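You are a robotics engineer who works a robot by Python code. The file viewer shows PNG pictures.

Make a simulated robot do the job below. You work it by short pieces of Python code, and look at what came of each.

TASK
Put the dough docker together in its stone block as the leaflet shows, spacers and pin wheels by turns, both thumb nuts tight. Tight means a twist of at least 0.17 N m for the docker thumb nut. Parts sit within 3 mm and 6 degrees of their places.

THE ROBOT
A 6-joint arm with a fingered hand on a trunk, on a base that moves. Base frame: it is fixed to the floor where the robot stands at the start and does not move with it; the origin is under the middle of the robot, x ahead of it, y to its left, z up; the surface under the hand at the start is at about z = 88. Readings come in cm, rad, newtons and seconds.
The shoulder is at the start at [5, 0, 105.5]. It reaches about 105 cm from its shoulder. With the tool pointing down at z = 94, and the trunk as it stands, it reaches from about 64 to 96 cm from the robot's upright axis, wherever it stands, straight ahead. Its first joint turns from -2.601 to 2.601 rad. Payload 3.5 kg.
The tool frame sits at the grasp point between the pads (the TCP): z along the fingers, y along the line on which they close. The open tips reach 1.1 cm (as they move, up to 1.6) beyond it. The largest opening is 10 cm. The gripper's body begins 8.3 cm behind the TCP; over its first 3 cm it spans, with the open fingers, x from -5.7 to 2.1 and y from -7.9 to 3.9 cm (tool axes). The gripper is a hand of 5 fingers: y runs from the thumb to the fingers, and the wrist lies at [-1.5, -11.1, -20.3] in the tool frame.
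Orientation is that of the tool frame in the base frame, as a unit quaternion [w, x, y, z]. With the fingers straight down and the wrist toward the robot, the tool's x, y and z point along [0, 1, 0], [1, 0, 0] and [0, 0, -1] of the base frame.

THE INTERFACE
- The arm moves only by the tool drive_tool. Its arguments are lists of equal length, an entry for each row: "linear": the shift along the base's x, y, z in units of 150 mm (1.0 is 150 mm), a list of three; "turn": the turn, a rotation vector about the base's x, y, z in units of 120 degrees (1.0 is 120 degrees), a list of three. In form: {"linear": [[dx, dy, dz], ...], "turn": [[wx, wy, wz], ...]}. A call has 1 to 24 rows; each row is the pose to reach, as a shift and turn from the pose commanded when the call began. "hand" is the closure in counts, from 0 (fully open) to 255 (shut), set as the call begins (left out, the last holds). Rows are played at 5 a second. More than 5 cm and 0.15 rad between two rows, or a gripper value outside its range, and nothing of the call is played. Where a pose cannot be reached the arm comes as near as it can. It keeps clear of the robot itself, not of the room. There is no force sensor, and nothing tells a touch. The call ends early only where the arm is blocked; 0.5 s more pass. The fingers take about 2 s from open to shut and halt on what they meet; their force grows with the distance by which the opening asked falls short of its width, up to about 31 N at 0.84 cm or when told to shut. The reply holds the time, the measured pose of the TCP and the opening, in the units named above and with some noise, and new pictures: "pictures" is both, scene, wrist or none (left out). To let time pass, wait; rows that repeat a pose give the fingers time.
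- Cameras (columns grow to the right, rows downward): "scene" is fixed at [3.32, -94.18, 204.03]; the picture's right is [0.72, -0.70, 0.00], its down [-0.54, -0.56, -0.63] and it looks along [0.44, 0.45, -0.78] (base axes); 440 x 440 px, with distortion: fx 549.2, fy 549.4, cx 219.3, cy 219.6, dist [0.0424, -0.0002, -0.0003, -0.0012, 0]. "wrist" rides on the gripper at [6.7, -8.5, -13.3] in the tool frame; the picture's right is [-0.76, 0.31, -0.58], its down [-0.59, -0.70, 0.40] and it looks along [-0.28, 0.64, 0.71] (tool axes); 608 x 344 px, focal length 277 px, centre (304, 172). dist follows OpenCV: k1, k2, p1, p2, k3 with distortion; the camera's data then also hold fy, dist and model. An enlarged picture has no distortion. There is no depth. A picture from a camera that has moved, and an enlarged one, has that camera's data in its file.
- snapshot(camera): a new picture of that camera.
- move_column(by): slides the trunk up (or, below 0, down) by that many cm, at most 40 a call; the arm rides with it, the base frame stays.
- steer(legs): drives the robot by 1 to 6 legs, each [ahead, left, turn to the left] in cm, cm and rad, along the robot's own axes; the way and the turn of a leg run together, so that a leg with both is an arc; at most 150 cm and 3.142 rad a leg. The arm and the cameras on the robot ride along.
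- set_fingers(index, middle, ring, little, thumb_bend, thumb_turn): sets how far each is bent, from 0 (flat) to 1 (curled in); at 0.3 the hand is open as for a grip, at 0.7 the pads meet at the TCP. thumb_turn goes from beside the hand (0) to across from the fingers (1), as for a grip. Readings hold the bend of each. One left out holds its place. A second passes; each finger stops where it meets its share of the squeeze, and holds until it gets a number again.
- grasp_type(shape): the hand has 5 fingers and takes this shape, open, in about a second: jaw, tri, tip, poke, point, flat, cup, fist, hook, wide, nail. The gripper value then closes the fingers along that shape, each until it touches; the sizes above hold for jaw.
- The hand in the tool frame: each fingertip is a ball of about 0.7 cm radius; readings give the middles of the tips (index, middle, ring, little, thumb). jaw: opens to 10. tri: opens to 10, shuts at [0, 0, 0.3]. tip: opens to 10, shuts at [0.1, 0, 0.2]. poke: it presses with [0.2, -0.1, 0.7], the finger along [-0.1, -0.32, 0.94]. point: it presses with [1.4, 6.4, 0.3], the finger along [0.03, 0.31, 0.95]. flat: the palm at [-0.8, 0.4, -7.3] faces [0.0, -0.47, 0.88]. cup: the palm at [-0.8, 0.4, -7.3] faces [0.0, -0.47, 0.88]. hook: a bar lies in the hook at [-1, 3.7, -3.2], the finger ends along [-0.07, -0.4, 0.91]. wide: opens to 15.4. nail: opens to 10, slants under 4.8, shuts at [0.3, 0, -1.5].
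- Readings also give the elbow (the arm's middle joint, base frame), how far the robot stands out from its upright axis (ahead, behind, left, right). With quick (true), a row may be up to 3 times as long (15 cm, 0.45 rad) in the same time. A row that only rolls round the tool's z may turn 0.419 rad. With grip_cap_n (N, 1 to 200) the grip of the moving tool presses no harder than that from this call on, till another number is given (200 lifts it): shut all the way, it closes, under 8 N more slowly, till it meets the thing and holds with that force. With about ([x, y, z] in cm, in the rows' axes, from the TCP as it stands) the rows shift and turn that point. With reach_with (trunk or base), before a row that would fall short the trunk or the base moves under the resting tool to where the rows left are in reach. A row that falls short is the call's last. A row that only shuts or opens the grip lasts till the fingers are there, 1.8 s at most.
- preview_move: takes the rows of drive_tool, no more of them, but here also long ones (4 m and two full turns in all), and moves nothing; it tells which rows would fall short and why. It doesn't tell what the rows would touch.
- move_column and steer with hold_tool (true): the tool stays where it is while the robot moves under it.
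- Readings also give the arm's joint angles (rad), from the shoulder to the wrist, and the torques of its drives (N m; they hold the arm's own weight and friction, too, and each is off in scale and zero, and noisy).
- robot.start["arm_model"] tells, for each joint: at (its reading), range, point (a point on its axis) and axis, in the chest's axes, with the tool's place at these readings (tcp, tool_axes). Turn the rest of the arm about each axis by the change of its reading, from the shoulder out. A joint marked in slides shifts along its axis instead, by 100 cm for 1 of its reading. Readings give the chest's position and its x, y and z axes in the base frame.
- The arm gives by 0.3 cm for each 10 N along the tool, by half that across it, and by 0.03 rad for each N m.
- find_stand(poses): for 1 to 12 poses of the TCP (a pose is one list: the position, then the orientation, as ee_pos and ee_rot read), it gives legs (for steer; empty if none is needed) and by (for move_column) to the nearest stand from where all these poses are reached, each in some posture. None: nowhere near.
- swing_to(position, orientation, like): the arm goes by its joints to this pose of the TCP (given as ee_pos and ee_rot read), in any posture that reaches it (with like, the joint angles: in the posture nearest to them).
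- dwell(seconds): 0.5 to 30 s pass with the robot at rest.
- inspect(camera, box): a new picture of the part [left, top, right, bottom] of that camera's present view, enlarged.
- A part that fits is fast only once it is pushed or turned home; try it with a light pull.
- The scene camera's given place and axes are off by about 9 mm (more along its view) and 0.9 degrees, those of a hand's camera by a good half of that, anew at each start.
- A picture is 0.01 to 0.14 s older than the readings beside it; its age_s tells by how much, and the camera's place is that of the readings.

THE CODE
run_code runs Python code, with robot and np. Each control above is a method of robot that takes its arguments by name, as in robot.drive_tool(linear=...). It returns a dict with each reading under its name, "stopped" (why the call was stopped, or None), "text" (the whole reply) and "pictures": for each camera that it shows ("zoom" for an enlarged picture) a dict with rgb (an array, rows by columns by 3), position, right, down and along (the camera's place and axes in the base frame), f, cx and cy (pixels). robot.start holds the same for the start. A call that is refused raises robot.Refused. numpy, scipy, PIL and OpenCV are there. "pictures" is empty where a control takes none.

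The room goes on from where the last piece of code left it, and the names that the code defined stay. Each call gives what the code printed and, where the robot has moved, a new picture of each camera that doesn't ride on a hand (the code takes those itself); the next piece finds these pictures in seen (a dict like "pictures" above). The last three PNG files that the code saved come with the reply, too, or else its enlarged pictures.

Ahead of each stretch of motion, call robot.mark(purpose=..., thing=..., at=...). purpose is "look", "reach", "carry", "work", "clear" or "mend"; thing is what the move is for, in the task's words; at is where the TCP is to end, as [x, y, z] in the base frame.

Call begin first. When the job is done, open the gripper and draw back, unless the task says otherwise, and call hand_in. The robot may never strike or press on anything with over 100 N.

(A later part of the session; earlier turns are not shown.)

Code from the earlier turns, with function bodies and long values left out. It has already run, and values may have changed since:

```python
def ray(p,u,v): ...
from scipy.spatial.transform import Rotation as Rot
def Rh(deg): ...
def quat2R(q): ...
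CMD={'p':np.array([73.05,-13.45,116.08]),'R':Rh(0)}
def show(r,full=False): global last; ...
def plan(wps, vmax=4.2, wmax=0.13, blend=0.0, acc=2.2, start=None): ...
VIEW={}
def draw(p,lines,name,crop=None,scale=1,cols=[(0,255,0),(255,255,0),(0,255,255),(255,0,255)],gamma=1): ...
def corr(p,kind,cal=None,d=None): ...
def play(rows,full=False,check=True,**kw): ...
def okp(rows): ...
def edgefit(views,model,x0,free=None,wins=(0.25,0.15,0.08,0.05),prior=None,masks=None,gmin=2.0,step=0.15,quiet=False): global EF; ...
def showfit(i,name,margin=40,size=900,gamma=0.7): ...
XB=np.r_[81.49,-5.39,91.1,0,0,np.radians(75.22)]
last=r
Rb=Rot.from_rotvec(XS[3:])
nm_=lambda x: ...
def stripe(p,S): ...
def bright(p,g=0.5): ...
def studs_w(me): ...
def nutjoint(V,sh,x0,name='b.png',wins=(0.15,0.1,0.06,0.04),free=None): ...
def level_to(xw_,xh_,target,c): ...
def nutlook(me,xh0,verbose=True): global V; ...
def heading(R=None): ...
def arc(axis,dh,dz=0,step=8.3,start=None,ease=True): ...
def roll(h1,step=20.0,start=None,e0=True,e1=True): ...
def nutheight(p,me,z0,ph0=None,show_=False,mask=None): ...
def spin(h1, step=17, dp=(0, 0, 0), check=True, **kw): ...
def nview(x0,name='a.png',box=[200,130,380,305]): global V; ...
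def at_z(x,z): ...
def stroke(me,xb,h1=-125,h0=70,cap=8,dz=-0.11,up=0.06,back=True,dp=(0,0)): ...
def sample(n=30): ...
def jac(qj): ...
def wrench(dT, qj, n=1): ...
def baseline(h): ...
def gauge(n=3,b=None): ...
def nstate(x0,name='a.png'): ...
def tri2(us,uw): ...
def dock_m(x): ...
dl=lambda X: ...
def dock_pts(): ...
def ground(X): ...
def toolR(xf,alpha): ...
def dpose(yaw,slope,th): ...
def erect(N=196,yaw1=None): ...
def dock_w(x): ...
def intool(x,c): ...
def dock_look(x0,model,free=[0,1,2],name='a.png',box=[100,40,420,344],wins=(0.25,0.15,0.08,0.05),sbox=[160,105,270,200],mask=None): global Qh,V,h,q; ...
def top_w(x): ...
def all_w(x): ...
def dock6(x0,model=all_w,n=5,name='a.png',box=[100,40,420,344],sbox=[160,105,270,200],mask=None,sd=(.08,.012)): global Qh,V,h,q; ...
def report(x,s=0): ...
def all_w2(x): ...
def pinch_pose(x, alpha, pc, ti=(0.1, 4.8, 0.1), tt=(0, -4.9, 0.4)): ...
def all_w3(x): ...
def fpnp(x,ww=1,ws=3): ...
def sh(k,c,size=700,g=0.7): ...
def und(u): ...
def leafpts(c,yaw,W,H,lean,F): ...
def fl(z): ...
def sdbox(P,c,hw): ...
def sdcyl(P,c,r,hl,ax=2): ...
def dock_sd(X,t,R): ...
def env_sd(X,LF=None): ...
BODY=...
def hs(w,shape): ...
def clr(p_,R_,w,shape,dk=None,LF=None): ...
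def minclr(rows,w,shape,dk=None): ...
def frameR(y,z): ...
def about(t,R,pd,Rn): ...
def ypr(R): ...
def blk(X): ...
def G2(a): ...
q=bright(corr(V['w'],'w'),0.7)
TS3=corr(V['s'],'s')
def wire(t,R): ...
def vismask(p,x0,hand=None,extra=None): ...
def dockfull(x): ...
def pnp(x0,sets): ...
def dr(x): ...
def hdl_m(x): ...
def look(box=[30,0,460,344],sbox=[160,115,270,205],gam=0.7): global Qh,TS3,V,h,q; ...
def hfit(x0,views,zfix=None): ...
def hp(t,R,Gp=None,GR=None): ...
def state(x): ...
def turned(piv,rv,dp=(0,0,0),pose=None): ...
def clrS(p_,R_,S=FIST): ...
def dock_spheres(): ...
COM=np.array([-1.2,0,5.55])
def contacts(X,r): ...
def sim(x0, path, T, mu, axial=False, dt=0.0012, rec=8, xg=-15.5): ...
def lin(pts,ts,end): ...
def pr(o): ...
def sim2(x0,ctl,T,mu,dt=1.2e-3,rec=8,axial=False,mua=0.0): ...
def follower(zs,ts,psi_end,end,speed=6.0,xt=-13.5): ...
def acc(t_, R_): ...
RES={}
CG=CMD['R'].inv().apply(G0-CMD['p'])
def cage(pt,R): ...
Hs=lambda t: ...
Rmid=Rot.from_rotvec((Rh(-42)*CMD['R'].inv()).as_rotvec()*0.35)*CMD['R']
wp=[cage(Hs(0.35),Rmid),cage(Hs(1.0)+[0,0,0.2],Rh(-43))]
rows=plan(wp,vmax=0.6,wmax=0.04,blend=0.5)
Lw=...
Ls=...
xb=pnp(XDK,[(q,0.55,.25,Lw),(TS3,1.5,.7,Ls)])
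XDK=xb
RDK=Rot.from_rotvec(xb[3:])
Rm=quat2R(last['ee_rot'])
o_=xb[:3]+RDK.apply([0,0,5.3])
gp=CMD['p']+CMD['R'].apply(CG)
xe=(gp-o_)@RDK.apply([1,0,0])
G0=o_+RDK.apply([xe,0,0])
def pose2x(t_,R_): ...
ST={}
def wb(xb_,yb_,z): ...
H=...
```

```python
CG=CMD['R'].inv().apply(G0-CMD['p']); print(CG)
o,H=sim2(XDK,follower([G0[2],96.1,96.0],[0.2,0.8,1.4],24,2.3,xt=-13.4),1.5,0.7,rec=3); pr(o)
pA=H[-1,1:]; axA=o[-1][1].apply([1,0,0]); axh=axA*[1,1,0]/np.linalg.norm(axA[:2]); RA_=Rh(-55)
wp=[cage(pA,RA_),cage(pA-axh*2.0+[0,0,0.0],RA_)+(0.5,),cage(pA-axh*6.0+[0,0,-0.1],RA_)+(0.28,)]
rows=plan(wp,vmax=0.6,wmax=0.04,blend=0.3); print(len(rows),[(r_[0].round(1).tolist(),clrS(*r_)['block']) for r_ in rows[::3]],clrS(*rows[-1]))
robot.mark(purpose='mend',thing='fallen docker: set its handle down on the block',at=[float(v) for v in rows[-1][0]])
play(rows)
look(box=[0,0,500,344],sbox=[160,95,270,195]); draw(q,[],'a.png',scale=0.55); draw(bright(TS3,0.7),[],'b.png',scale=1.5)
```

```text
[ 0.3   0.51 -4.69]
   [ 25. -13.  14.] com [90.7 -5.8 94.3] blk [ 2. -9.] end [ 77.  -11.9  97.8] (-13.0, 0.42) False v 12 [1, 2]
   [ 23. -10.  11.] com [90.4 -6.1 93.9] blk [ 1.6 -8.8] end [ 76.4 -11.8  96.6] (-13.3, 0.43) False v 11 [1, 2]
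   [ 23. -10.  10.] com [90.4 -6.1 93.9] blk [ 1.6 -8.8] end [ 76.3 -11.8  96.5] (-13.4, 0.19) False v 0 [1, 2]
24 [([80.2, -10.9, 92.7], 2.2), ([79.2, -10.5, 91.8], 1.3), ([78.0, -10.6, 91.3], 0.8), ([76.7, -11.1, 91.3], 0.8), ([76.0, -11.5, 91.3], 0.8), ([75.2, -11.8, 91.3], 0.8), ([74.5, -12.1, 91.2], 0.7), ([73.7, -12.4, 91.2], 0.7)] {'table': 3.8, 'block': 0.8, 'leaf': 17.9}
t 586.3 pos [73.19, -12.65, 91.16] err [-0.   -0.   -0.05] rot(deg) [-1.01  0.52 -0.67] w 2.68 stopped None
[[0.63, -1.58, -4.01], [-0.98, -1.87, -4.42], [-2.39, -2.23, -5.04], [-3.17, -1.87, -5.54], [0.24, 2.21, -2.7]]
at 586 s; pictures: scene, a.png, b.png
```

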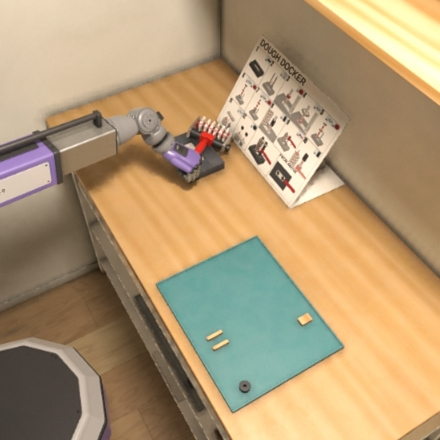

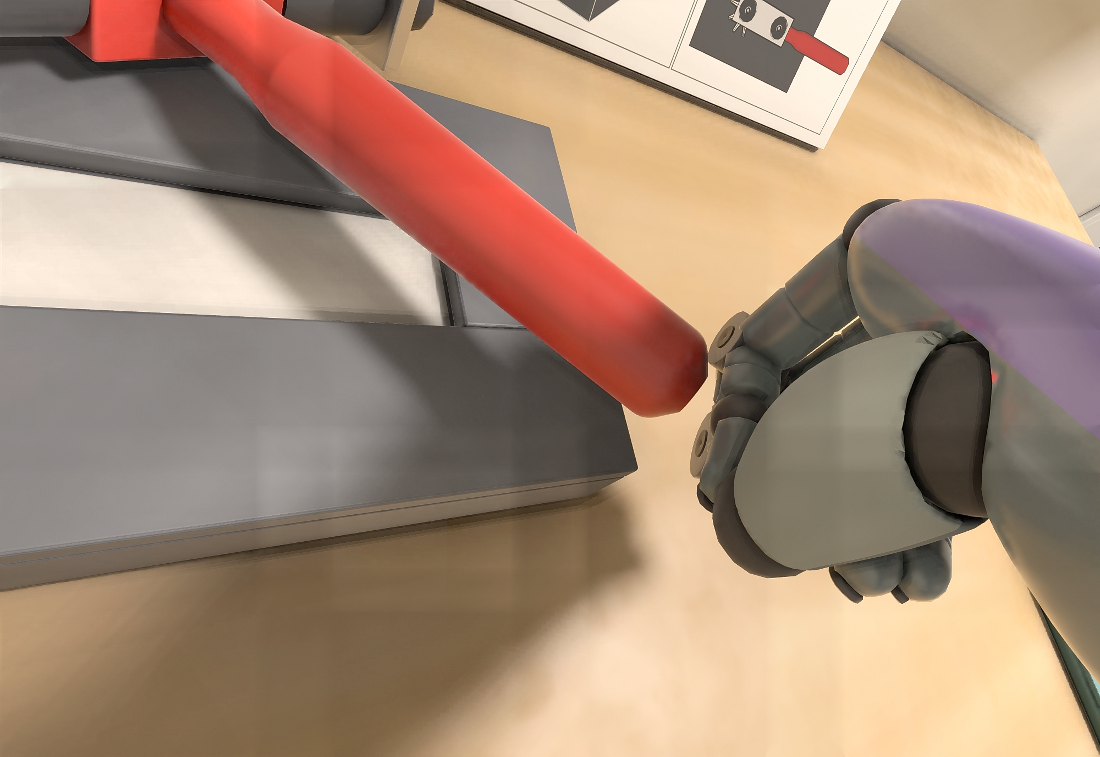

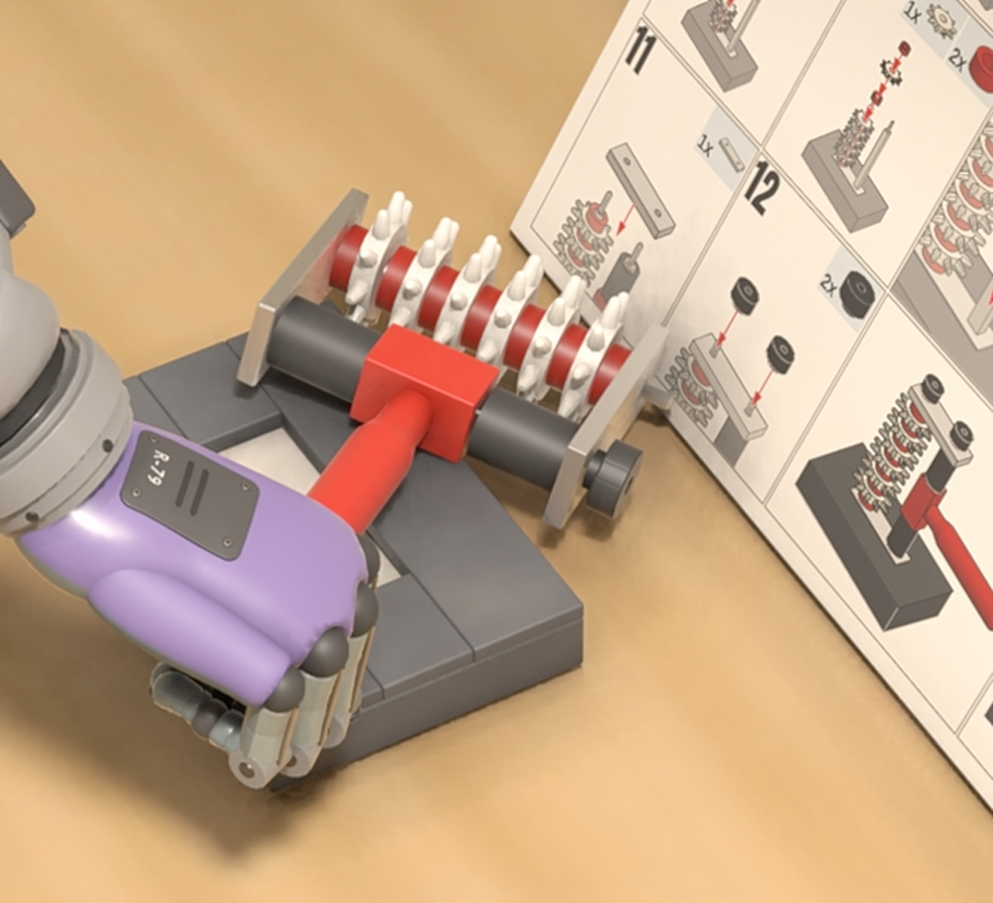

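```python
Ls=[((4.3,1.6,-.6),(354,188)),((4.3,1.6,0),(370,196)),((-4.3,1.6,-.6),(258,304)),((-4.3,1.6,0),(276,311)),((-4.3,-1.6,-.6),(238,379)),((-4.3,-1.6,0),(256,387)),((4.3,1.6,10.7),(654,324)),((4.3,1.6,11.3),(671,331)),((-4.3,1.6,10.7),(568,447)),((-4.3,1.6,11.3),(586,455)),((-4.3,-1.6,10.7),(543,522)),((-4.3,-1.6,11.3),(561,529))]
Lw=[((-4.3,-1.6,10.7),(384,79)),((-4.3,-1.6,11.3),(398,81)),((-3.95,-1.25,3.25),(93,61)),((-1.45,-1.25,3.25),(66,38)),((-16.6,0,5.2),(692,372))]
xb=pnp(XDK,[(q,0.55,.15,Lw),(TS3,1.5,1,Ls)]); dr(xb); state(xb); XDK=xb; RDK=Rot.from_rotvec(xb[3:]); print(blk(xb[:3]+RDK.apply(COM)),acc(xb[:3],RDK))
draw(q,wire(xb[:3],RDK),'a.png',scale=0.55); draw(bright(TS3,0.7),wire(xb[:3],RDK),'b.png',scale=1.5)
```

```text
rms 4.82 max 22.9
[87.56  0.47 93.08] yaw,slope,th [ 24.7 -12.2 -12.2] handle [82.73 -7.35 93.62] top [91.61 -9.5  90.81]
table 0.01 at [ 3.5 -2.5  9.2]
block -0.41 at [ 1.4 -2.3  1.2]
leaf 0.53 at [ 4.3 -1.6 11.3]
handle in tool [array([11.38,  1.22, -2.5 ]), array([ 5.58,  0.25, -3.67])] axes in tool [[0.97, 0.16, 0.2], [0.15, 0.25, -0.96], [-0.2, 0.95, 0.22]]
[ 2.15 -6.72  1.09] [1.8 2.2 2.1]
at 586 s; pictures: a.png, b.png
```

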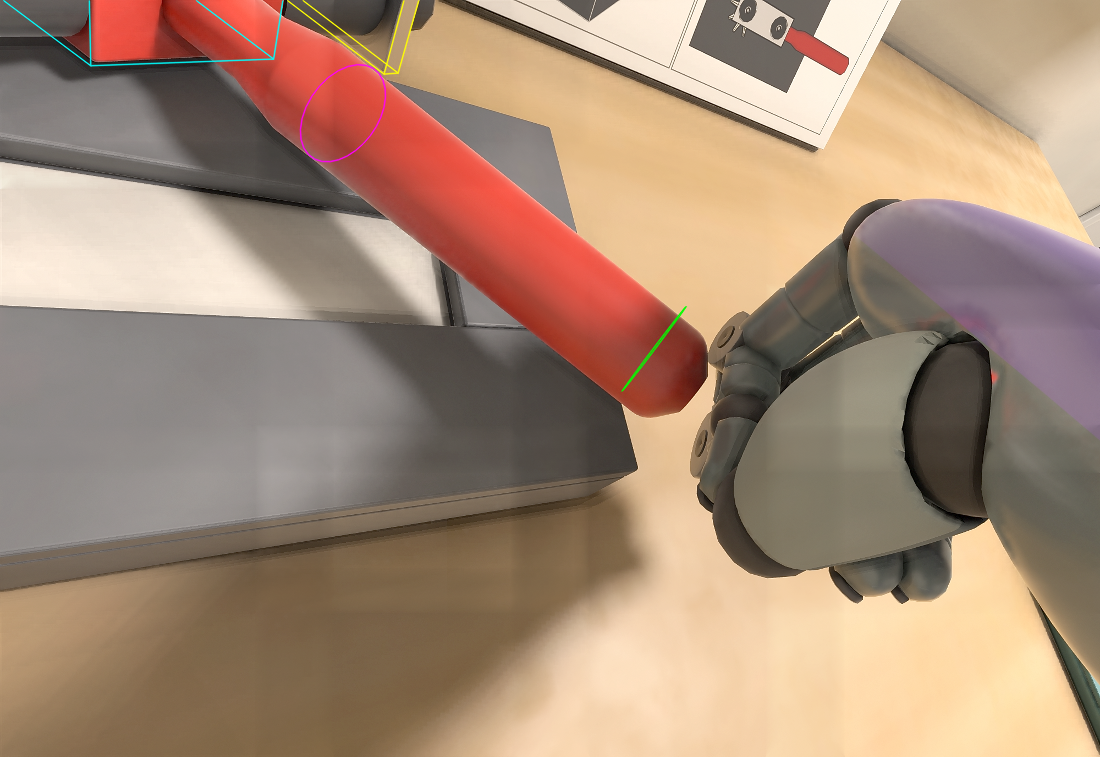

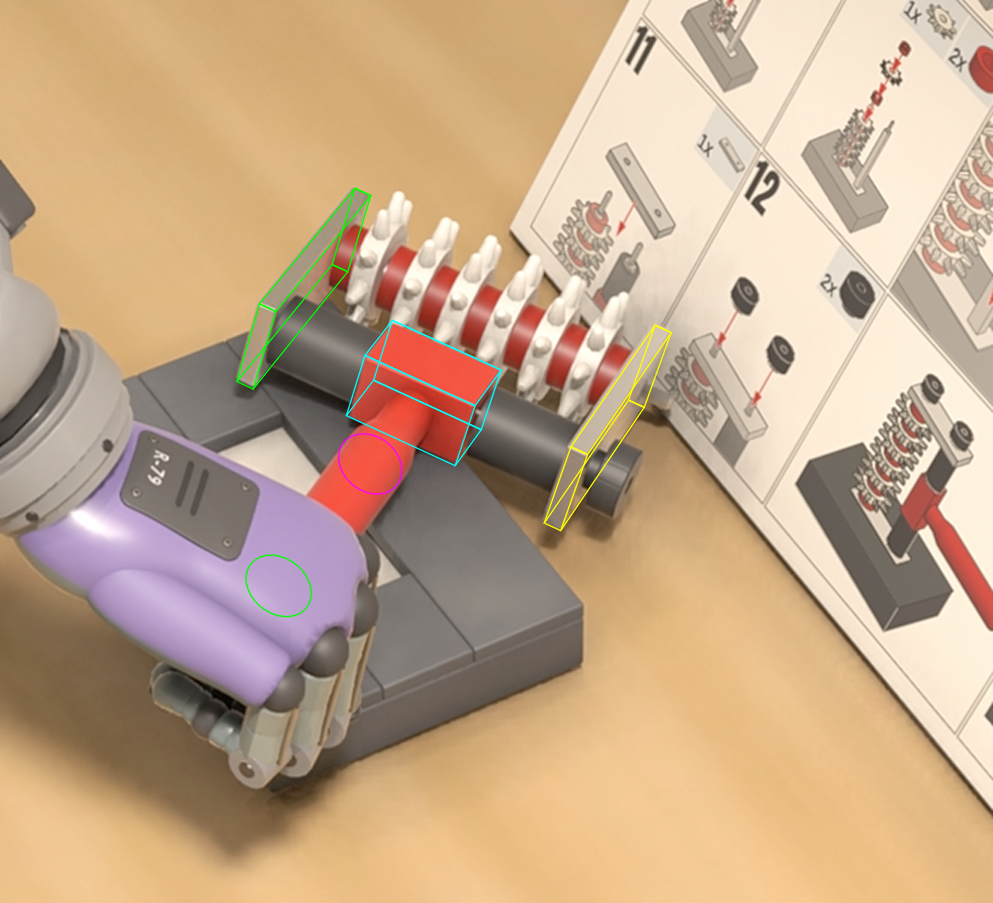

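```python
G3p=np.array([-0.95,0.5,5.8]); G3R=frameR([0,0,1],[0,-1,0])
pw,Rw=hp(XDK[:3],RDK,G3p,G3R); pre=pw+RDK.apply([-0.4,5.0,0]); print(pw,pre,heading(Rw))
tipsw=np.array([(.6,8.4,-1.3,.7),(-1.1,8.4,-1.3,.7),(-2.7,8.4,-1.5,.7),(-4.3,8,-3,.7),(0,-8.5,-1.3,.8),(.6,7.3,.2,.7),(.6,6.6,-3.4,1)]+BODY)
print(clrS(pw,Rw,tipsw),clrS(pre,Rw,tipsw))
bk=-RDK.apply([1,0,0])*[1,1,0]
rows=plan([(CMD['p']+bk*1.2+[0,0,2],None,1.5),(CMD['p']+bk*1.0+[0,0,8.5],None,2.5),(pre+[-4,-1.5,2.5],Rw,2.5),(pre,Rw,1.5)],blend=1.0); print(len(rows),okp(rows)[0])
print(minclr(rows[3:],10,'jaw',(XDK[:3],RDK)))
robot.mark(purpose='mend',thing='fallen docker: clamp it by its end faces',at=[float(v) for v in pw])
play(rows,hand=0,grip_cap_n=14)
show(robot.grasp_type(shape='wide')); print(last['bend'])
look(box=[0,0,500,344],sbox=[175,100,285,195]); draw(q,wire(XDK[:3],RDK),'a.png',scale=0.55); draw(bright(TS3,0.7),[],'b.png',scale=1.5)
```

```text
[88.99 -5.23 92.56] [90.02 -5.92 97.42] -67.87761514380878
{'table': 2.0, 'block': 3.7, 'leaf': 2.2} {'table': 6.8, 'block': 7.8, 'leaf': 3.6}
14 False
{'table': 7.2, 'block': 6.2, 'leaf': 4.9, 'base': 2.8, 'top': 2.8, 'slv': 3.3, 'hub': 4.3, 'whl': 3.2, 'hdl': 4.5, 'nut': 3.2, 'stud': 5.3}
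Traceback (most recent call last):
  File "code258", line 10, in <module>
    play(rows,hand=0,grip_cap_n=14)
    ~~~~^^^^^^^^^^^^^^^^^^^^^^^^^^^
  File "code15", line 7, in play
    if 'fall short' in t: raise RuntimeError(t)
                          ^^^^^^^^^^^^^^^^^^^^^
RuntimeError: would fall short: row 12, 13, 14 (row 12: joint 3 at its end (1 is at the shoulder); short by 1.7 cm and 0.0 rad; no clear posture reaches the last pose from here; it does with the base 10.0 cm ahead and 0.0 to the left; it does with the tool turned by [0.192, -0.471, -0.105] rad about the base axes; with reach_with the robot looks for a place from which the rows are in reach)
fingertips at the last pose, as now bent (base frame): [[91.1, -4.6, 101.4], [89.7, -5.0, 102.4], [88.6, -5.3, 103.2], [88.0, -6.0, 103.8], [91.8, -8.1, 99.4]]
at 586 s; pictures: scene
```

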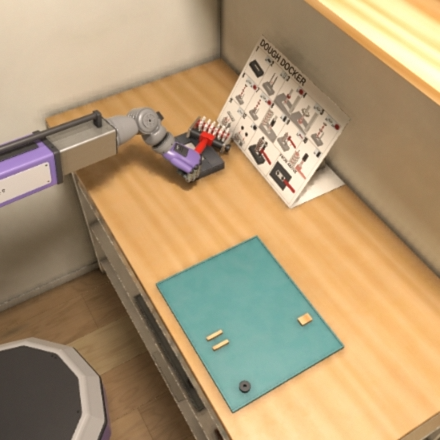

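```python
G3R=frameR([0,0,1],[np.sin(np.radians(14)),-np.cos(np.radians(14)),0])
pw,Rw=hp(XDK[:3],RDK,G3p,G3R); pre=pw-Rw.apply([0,0,5.0]); print(pw,pre,heading(Rw),Rw.apply([0,0,1]))
print(clrS(pw,Rw,tipsw),clrS(pre,Rw,tipsw))
rows=plan([(CMD['p']+bk*1.2+[0,0,2],None,1.5),(CMD['p']+bk*1.0+[0,0,8.5],None,2.5),(pre+[-4,-1.5,2.5],Rw,2.5),(pre,Rw,1.5)],blend=1.0); ok,t=okp(rows+[(pw,Rw)]); print(len(rows),t)
print(minclr(rows[3:],10,'jaw',(XDK[:3],RDK)))
if ok:
    robot.mark(purpose='mend',thing='fallen docker: clamp it by its end faces',at=[float(v) for v in pw])
    play(rows,hand=0,grip_cap_n=14)
    show(robot.grasp_type(shape='wide')); print(last['bend'])
    look(box=[0,0,500,344],sbox=[175,100,285,195]); draw(q,wire(XDK[:3],RDK),'a.png',scale=0.55); draw(bright(TS3,0.7),[],'b.png',scale=1.5)
```

```text
[88.99 -5.23 92.56] [89.26 -6.23 97.45] -67.87761514380877 [-0.05  0.2  -0.98]
{'table': 2.1, 'block': 3.2, 'leaf': 2.5} {'table': 7.0, 'block': 7.0, 'leaf': 4.4}
14 every row is in reach
fingertips at the last pose, as now bent (base frame): [[89.2, -4.3, 96.8], [87.6, -4.7, 97.4], [86.4, -5.0, 97.9], [85.7, -5.7, 98.3], [90.2, -7.7, 94.7]]
{'table': 7.1, 'block': 5.3, 'leaf': 5.5, 'base': 2.7, 'top': 2.4, 'slv': 2.9, 'hub': 4.2, 'whl': 3.6, 'hdl': 4.5, 'nut': 2.8, 'stud': 5.7}
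t 589.5 pos [89.14, -6.12, 97.37] err [-0.12  0.11 -0.08] rot(deg) [-0.51  1.11 -0.39] w 9.96 stopped None
t 590.4 pos [89.12, -6.13, 97.42] err [-0.14  0.1  -0.03] rot(deg) [-0.83  0.93 -0.42] w 15.22 stopped None
[0.11, 0.14, 0.12, 0.0, 0.0, 1.0]
[[0.59, 8.15, -1.91], [-1.12, 8.18, -1.52], [-2.74, 8.27, -1.6], [-4.55, 7.45, -3.95], [0.01, -8.5, -1.34]]
at 590 s; pictures: scene, a.png, b.png
```

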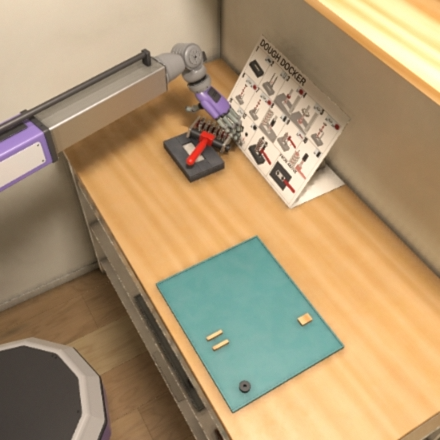

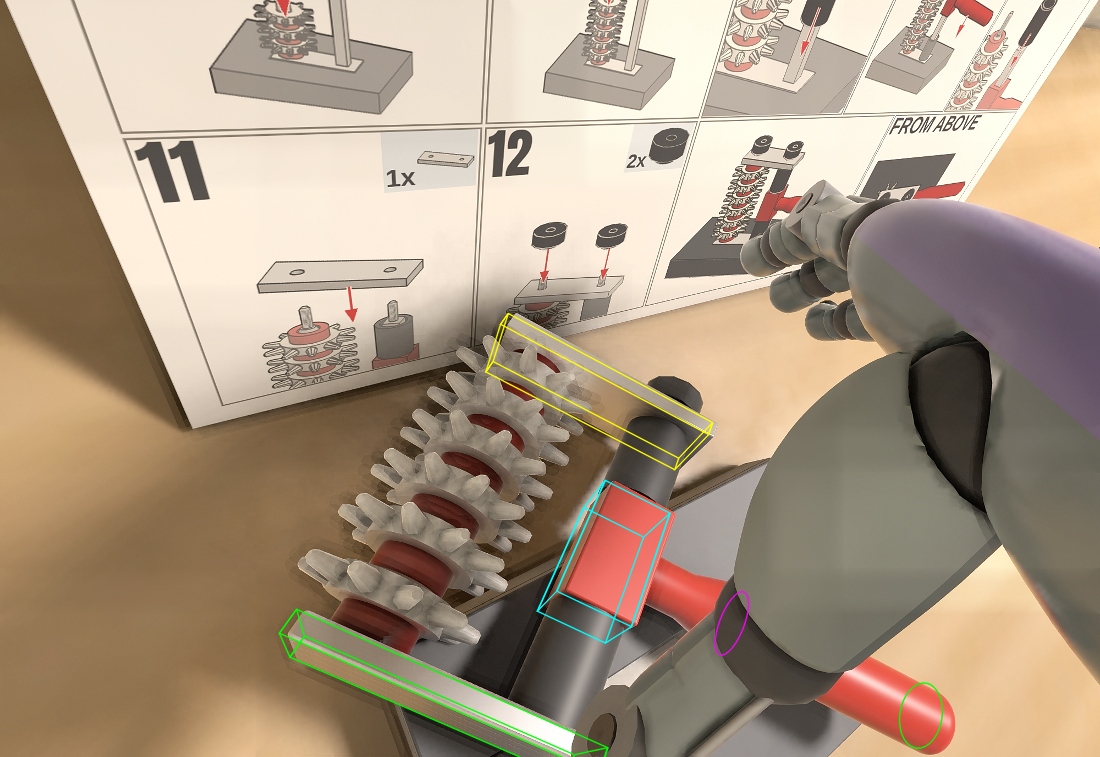

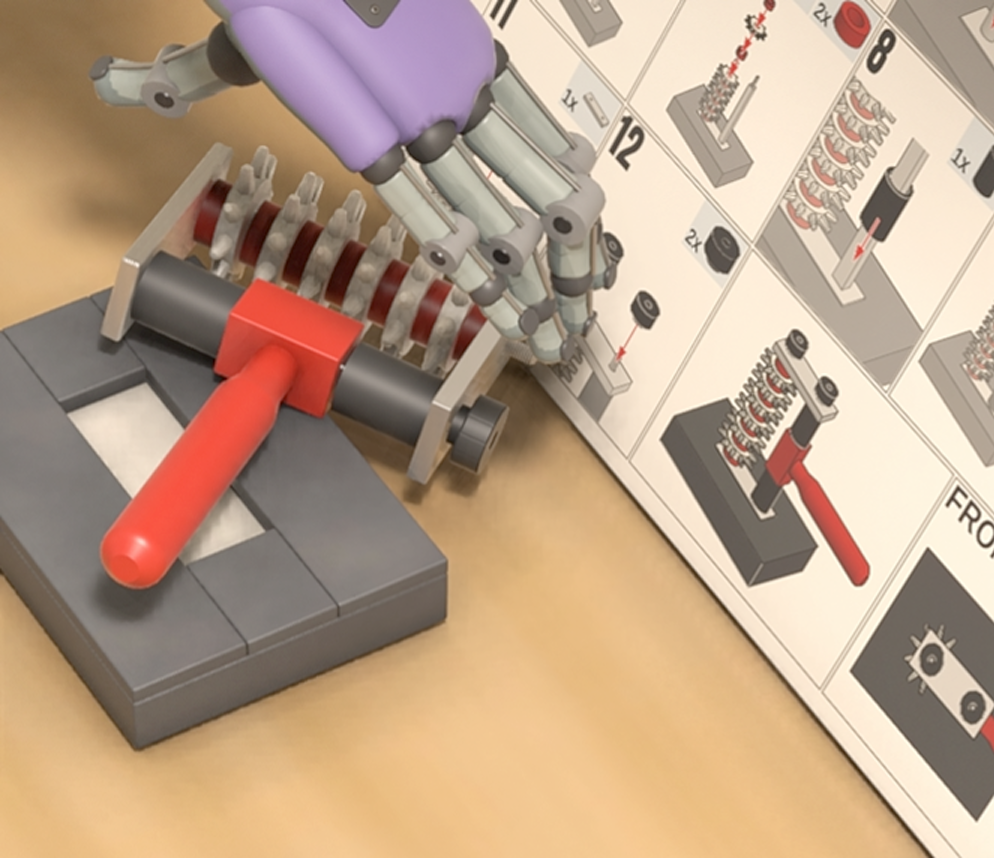

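```python
def inplane(key,sc,pts):
    v=VIEW[key]; p=corr(v['s'],'s'); r_=v['r']; Rm=quat2R(r_['ee_rot']); out={}
    for n,(u,w_,x_) in pts.items():
        o,d=ray(p,(u+.5)/sc-.5,(w_+.5)/sc-.5); o=Rm.inv().apply(o-r_['ee_pos']); d=Rm.inv().apply(d); out[n]=(o+d*(x_-o[0])/d[0]).round(1).tolist()
    print(key,r_['gripper_width'],r_['fingertips'][1],r_['fingertips'][4],out)
ks=[k for k in VIEW if k.startswith('v') and k[1:].isdigit() and int(k[1:])>=160]; print([(k,VIEW[k]['r']['clock'],VIEW[k]['r']['gripper_width']) for k in ks])
inplane(ks[-1],1.5,dict(ttip=(112,88,0),tIP=(165,98,-1.0),tMCP=(235,58,0),mPIP=(560,225,-2.0),mDIP=(570,283,-1.1),mMCP=(478,105,-1.3),rPIP=(503,257,-3.8),rDIP=(535,310,-2.8),rtip=(548,342,-2.74),rMCP=(432,140,-3.1),lPIP=(437,256,-5.4),ltip=(522,320,-4.55)))
inplane(ks[0],1.7,dict(ttip=(318,240,0),tIP=(365,195,-1.0),tMCP=(437,90,0),lPIP=(733,280,-5.4),mPIP=(778,230,-2.0)))
inplane(ks[1],1.5,dict(ttip=(503,435,0),tIP=(507,397,-1.0),tMCP=(520,300,0),lPIP=(748,460,-5.4),mtip=(665,475,-1.16)))
```

```text
[('v160', 550.4, 9.7), ('v161', 552.4, 4.28), ('v162', 554.8, 1.8), ('v163', 556.4, 0.33), ('v164', 560.2, 0.0), ('v165', 563.2, 0.05), ('v166', 564.4, 0.05), ('v167', 567.0, 0.88), ('v168', 569.6, 2.03), ('v169', 571.2, 2.44), ('v170', 573.2, 2.65), ('v171', 575.3, 2.68), ('v172', 578.2, 2.64), ('v173', 581.0, 2.68), ('v174', 586.3, 2.68), ('v175', 590.4, 15.22)]
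v175 15.22 [-1.12, 8.18, -1.52] [0.01, -8.5, -1.34] {'ttip': [0.0, -8.7, -0.9], 'tIP': [-1.0, -6.5, -2.5], 'tMCP': [0.0, -4.8, -4.5], 'mPIP': [-2.0, 7.2, -5.7], 'mDIP': [-1.1, 7.9, -2.7], 'mMCP': [-1.3, 3.5, -8.3], 'rPIP': [-3.8, 6.1, -5.3], 'rDIP': [-2.8, 7.3, -2.7], 'rtip': [-2.7, 8.0, -1.5], 'rMCP': [-3.1, 2.8, -7.9], 'lPIP': [-5.4, 4.4, -5.7], 'ltip': [-4.5, 7.4, -3.9]}
v160 9.7 [-1.2, 4.96, 0.41] [-0.02, -5.69, 0.31] {'ttip': [0.0, -5.7, 0.5], 'tIP': [-1.0, -5.6, -2.0], 'tMCP': [-0.0, -4.6, -5.1], 'lPIP': [-5.4, 3.0, -4.7], 'mPIP': [-2.0, 5.8, -4.0]}
v161 4.28 [-1.16, 2.88, 0.37] [0.04, -2.85, 0.32] {'ttip': [0.0, -2.7, 0.6], 'tIP': [-1.0, -3.9, -1.9], 'tMCP': [0.0, -4.6, -5.0], 'lPIP': [-5.4, 2.2, -4.7], 'mtip': [-1.2, 2.8, 0.2]}
at 590 s; pictures: none, as the robot has not moved
```

```python
xb=edgefit([q,TS3],dockfull,XDK,wins=(0.15,0.1,0.06),step=0.08,gmin=1.2,masks=[vismask(q,XDK,(15,'jaw')),vismask(TS3,XDK,(15,'jaw'))]); dr(XDK); dr(xb)
showfit(0,'a.png',size=900,margin=80,gamma=1); showfit(1,'b.png',size=800,margin=40)
XDK=xb; RDK=Rot.from_rotvec(xb[3:])
tT,tM,tI=np.array([0,-6.0,.25]),np.array([-1.12,7.15,-.42]),np.array([.6,6.9,-.65])
def wide_pose(Td,Md,roll_):
    a=(tM-tT)/np.linalg.norm(tM-tT); b=(Md-Td)/np.linalg.norm(Md-Td); zt=np.array([np.sin(np.radians(roll_)),-np.cos(np.radians(roll_)),0])
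    R=Rot.align_vectors([b,zt],[a,[0,0,1]],weights=[np.inf,1])[0]; return Md-R.apply(tM),R
G3p,G3R=wide_pose(np.array([-1.6,.5,-1.25]),np.array([-.58,.4,11.87]),8)
print('in docker axes: thumb, middle, index',[(G3p+G3R.apply(v)).round(2) for v in(tT,tM,tI)])
pw,Rw=hp(XDK[:3],RDK,G3p,G3R); print(pw,heading(Rw),okp([(pw,Rw)]))
SW=np.array([(.6,8.15,-1.9,.7),(-1.12,8.18,-1.52,.7),(-1.1,7.9,-2.7,.75),(-1.1,7,-5.5,1),(.6,7,-5.6,1),(-2.9,9.8,-4,.7),(-2.9,6.9,-6,1),(-4.55,7.45,-3.95,.7),(0,-7.05,-.1,.8),(0,-6.0,-2.2,1.05)]+BODY)
X=pw+Rw.apply(SW[:,:3]); print(clrS(pw,Rw,SW),{k:(v-SW[:,3]).min().round(2) for k,v in dock_sd(X,XDK[:3],RDK).items()})
```

```text
edges [348, 344] inl 0.73 med 0.012 sd [0.006, 0.003, 0.007, 0.001, 0.001, 0.001]
[87.56  0.47 93.08] yaw,slope,th [ 24.7 -12.2 -12.2] handle [82.73 -7.35 93.62] top [91.61 -9.5  90.81]
[87.49  0.43 93.29] yaw,slope,th [ 24.3 -11.7 -11.8] handle [82.61 -7.36 93.79] top [91.51 -9.57 91.1 ]
in docker axes: thumb, middle, index [array([-1.6,  0.5, -1.3]), array([-0.58,  0.4 , 11.87]), array([ 1.03,  0.89, 11.36])]
[88.74 -4.08 92.95] -58.838385795894645 (True, 'every row is in reach\nfingertips at the last pose, as now bent (base frame): [[93.5, -11.0, 92.6], [92.1, -11.9, 92.3], [90.7, -12.6, 92.5], [89.1, -13.4, 95.0], [84.8, 2.7, 96.5]]')
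{'table': 3.4, 'block': 3.1, 'leaf': 2.4} {'base': np.float64(0.38), 'top': np.float64(0.76), 'slv': np.float64(1.06), 'hub': np.float64(3.6), 'whl': np.float64(2.39), 'hdl': np.float64(5.21), 'nut': np.float64(0.66), 'stud': np.float64(1.59)}
at 590 s; pictures: scene, a.png, b.png
```

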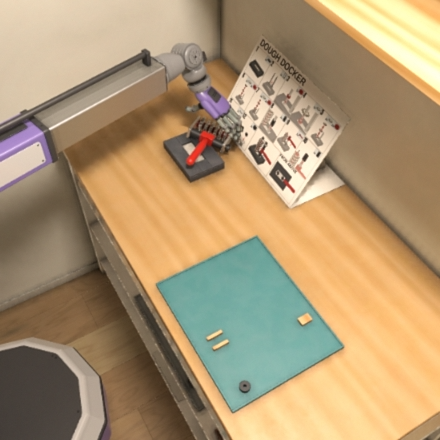

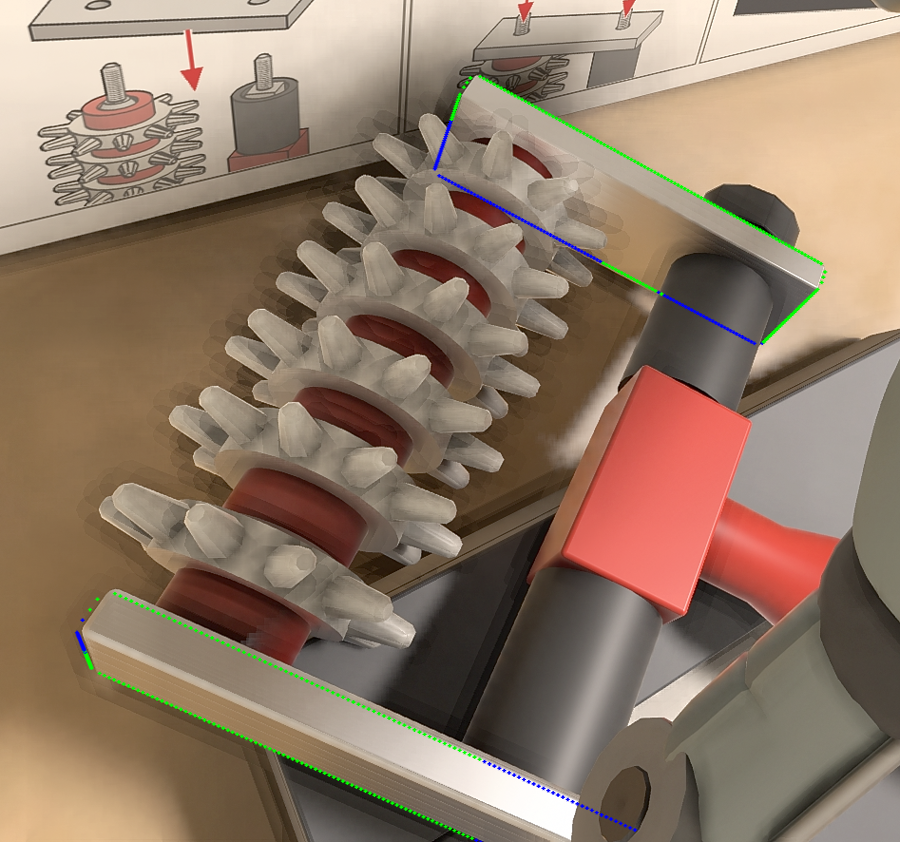

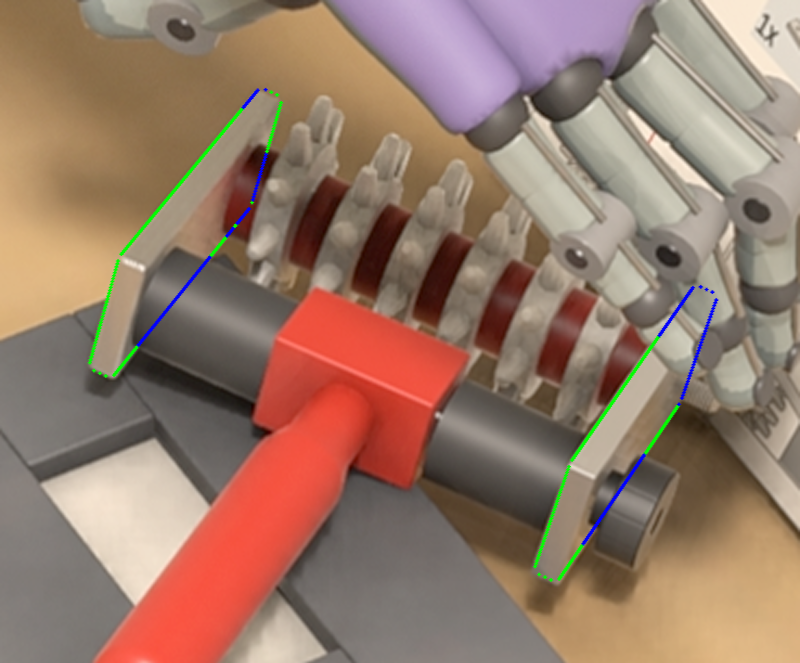

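```python
tI=np.array([.6,7.4,-1.1])
G3p,G3R=wide_pose(np.array([-1.6,.5,-1.25]),np.array([-.55,.1,11.87]),3)
print('in docker axes: thumb, middle, index',[(G3p+G3R.apply(v)).round(2) for v in(tT,tM,tI)])
pw,Rw=hp(XDK[:3],RDK,G3p,G3R); pw=pw+[0.1,-0.08,0.0]
X=pw+Rw.apply(SW[:,:3]); print(pw,clrS(pw,Rw,SW),{k:float((v-SW[:,3]).min().round(2)) for k,v in dock_sd(X,XDK[:3],RDK).items()})
rows=plan([(pw-Rw.apply([0,0,2.0]),Rw,1.0),(pw,Rw,0.6)],blend=0.4,wmax=0.06); ok,t=okp(rows); print(len(rows),t)
if ok:
    robot.mark(purpose='mend',thing='fallen docker: clamp it by its end faces',at=[float(v) for v in pw])
    r_=robot.set_fingers(ring=0.02,little=0.0,thumb_bend=0.15); print(r_['bend'],r_['fingertips'])
    play(rows); print(last['shape'],last['bend'])
    look(box=[0,0,500,344],sbox=[175,105,275,185]); draw(q,wire(XDK[:3],RDK),'a.png',scale=0.55); draw(bright(TS3,0.7),[],'b.png',scale=1.8)
```

```text
in docker axes: thumb, middle, index [array([-1.6,  0.5, -1.3]), array([-0.55,  0.1 , 11.87]), array([ 1.15,  0.86, 11.89])]
[88.81 -4.14 92.77] {'table': 3.1, 'block': 3.1, 'leaf': 2.0} {'base': 0.38, 'top': 0.81, 'slv': 1.1, 'hub': 3.47, 'whl': 2.14, 'hdl': 5.62, 'nut': 0.7, 'stud': 1.13}
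8 would fall short: row 3, 4, 5, 6, 7, 8 (row 3: joint 3 at its end (1 is at the shoulder); short by 0.3 cm and 0.017 rad; no clear posture reaches the last pose from here; it does with the base 10.0 cm ahead and 0.0 to the left; it does with the tool turned by [0.244, -0.436, -0.157] rad about the base axes; with reach_with the robot looks for a place from which the rows are in reach)
fingertips at the last pose, as now bent (base frame): [[93.7, -11.0, 92.1], [92.2, -11.9, 91.9], [90.9, -12.6, 92.2], [89.5, -13.4, 94.9], [85.0, 2.6, 96.6]]
at 590 s; pictures: scene
```

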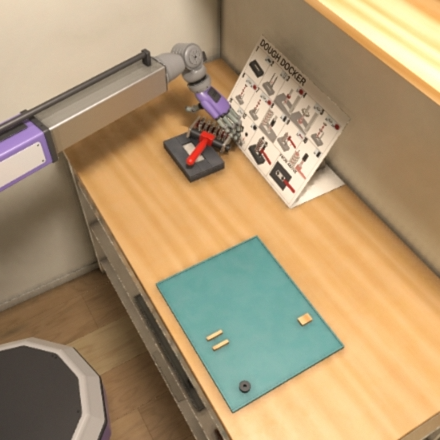

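```python
G3p,G3R=wide_pose(np.array([-1.6,.5,-1.25]),np.array([-.55,0.0,11.87]),8)
print('in docker axes: thumb, middle, index',[(G3p+G3R.apply(v)).round(2) for v in(tT,tM,tI)])
pw,Rw=hp(XDK[:3],RDK,G3p,G3R); pw=pw+[0.1,-0.08,0.0]
X=pw+Rw.apply(SW[:,:3]); print(pw,clrS(pw,Rw,SW),{k:float((v-SW[:,3]).min().round(2)) for k,v in dock_sd(X,XDK[:3],RDK).items()})
rows=plan([(pw-Rw.apply([0,0,2.0]),Rw,1.0),(pw,Rw,0.6)],blend=0.4,wmax=0.06); ok,t=okp(rows); print(len(rows),t)
if ok:
    robot.mark(purpose='mend',thing='fallen docker: clamp it by its end faces',at=[float(v) for v in pw])
    r_=robot.set_fingers(ring=0.02,little=0.0,thumb_bend=0.15); print(r_['bend'],r_['fingertips'])
    play(rows); print(last['shape'],last['bend'])
    look(box=[0,0,500,344],sbox=[175,105,275,185]); draw(q,wire(XDK[:3],RDK),'a.png',scale=0.55); draw(bright(TS3,0.7),[],'b.png',scale=1.8)
```

```text
in docker axes: thumb, middle, index [array([-1.6 ,  0.5 , -1.29]), array([-0.55,  0.  , 11.87]), array([ 1.08,  0.9 , 11.91])]
[88.81 -4.14 92.77] {'table': 3.0, 'block': 3.1, 'leaf': 2.1} {'base': 0.35, 'top': 0.84, 'slv': 1.01, 'hub': 3.43, 'whl': 2.25, 'hdl': 5.15, 'nut': 0.58, 'stud': 1.25}
7 every row is in reach
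fingertips at the last pose, as now bent (base frame): [[93.6, -11.0, 92.1], [92.1, -11.9, 91.8], [90.7, -12.7, 92.0], [89.1, -13.5, 94.5], [84.9, 2.6, 96.6]]
[0.11, 0.13, 0.03, 0.0, 0.21, 1.0] [[0.58, 8.28, -2.0], [-1.12, 8.38, -1.61], [-3.13, 9.04, -2.24], [-5.32, 7.32, -4.05], [-1.82, -6.87, -0.29]]
t 593.7 pos [88.72, -4.1, 92.77] err [-0.09  0.04 -0.  ] rot(deg) [-0.79  0.89 -0.31] w 13.88 stopped None
fingers [0.11, 0.13, 0.0, 0.0, 0.16, 1.0]
[[0.58, 8.28, -2.0], [-1.12, 8.38, -1.61], [-3.28, 9.25, -2.61], [-5.32, 7.32, -4.05], [-1.73, -6.83, -0.37]]
at 594 s; pictures: scene, a.png, b.png
```

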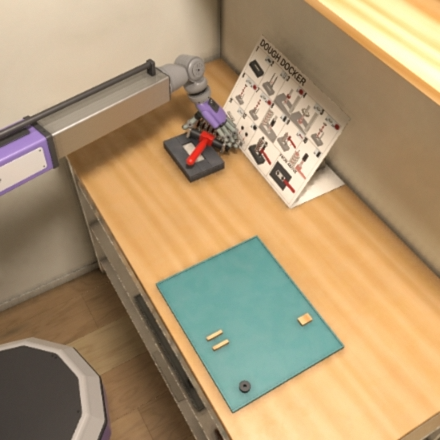

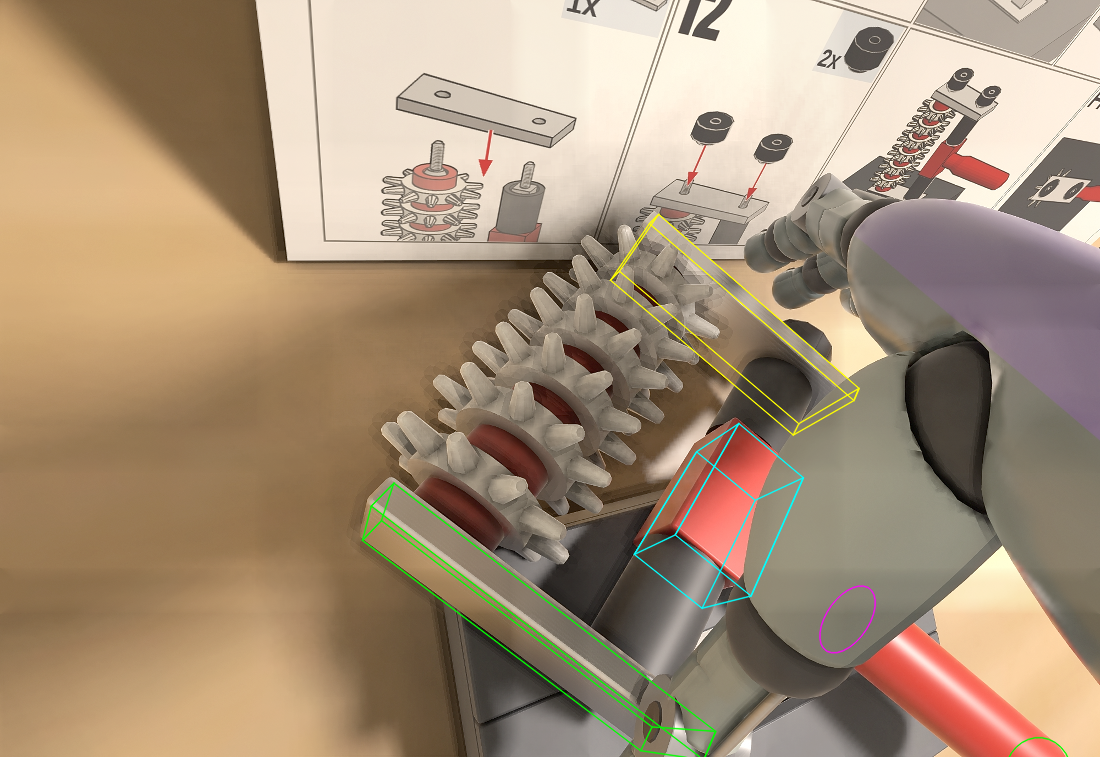

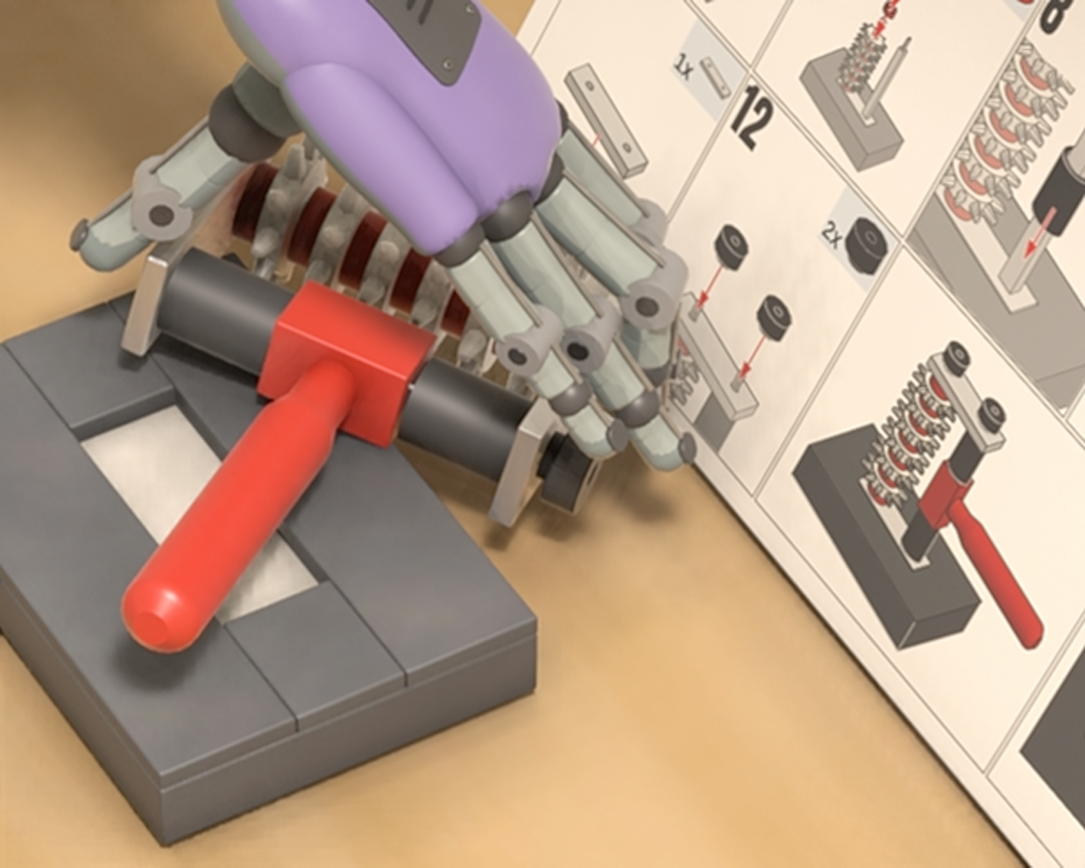

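```python
def tipsd(x=None):
    x=XDK if x is None else x; R_=Rot.from_rotvec(x[3:]); Rm=quat2R(last['ee_rot']); f=np.array(last['fingertips'])
    return R_.inv().apply(np.array(last['ee_pos'])+Rm.apply(f)-x[:3]).round(2).tolist()
r_=robot.set_fingers(index=0.16,middle=0.18,thumb_bend=0.22); show(r_); print(r_['bend'],r_['fingertips']); print(tipsd())
look(box=[0,0,500,344],sbox=[175,105,275,185]); draw(q,wire(XDK[:3],RDK),'a.png',scale=0.55); draw(bright(TS3,0.7),[],'b.png',scale=1.8)
```

```text
t 595.1 pos [88.75, -4.14, 92.8] err [-0.06 -0.    0.03] rot(deg) [-0.87  0.75 -0.32] w 13.06 stopped None
[0.17, 0.18, 0.0, 0.0, 0.19, 1.0] [[0.86, 7.45, -1.02], [-1.11, 7.74, -0.58], [-3.28, 9.25, -2.61], [-5.32, 7.32, -4.05], [-1.8, -6.75, -0.17]]
[[1.29, 0.92, 12.01], [-0.55, 0.21, 12.55], [-2.67, 1.83, 14.54], [-5.15, 3.13, 13.08], [-3.47, 0.76, -1.65]]
[[0.86, 7.45, -1.02], [-1.11, 7.74, -0.58], [-3.28, 9.25, -2.61], [-5.32, 7.32, -4.05], [-1.8, -6.75, -0.17]]
at 598 s; pictures: scene, a.png, b.png
```

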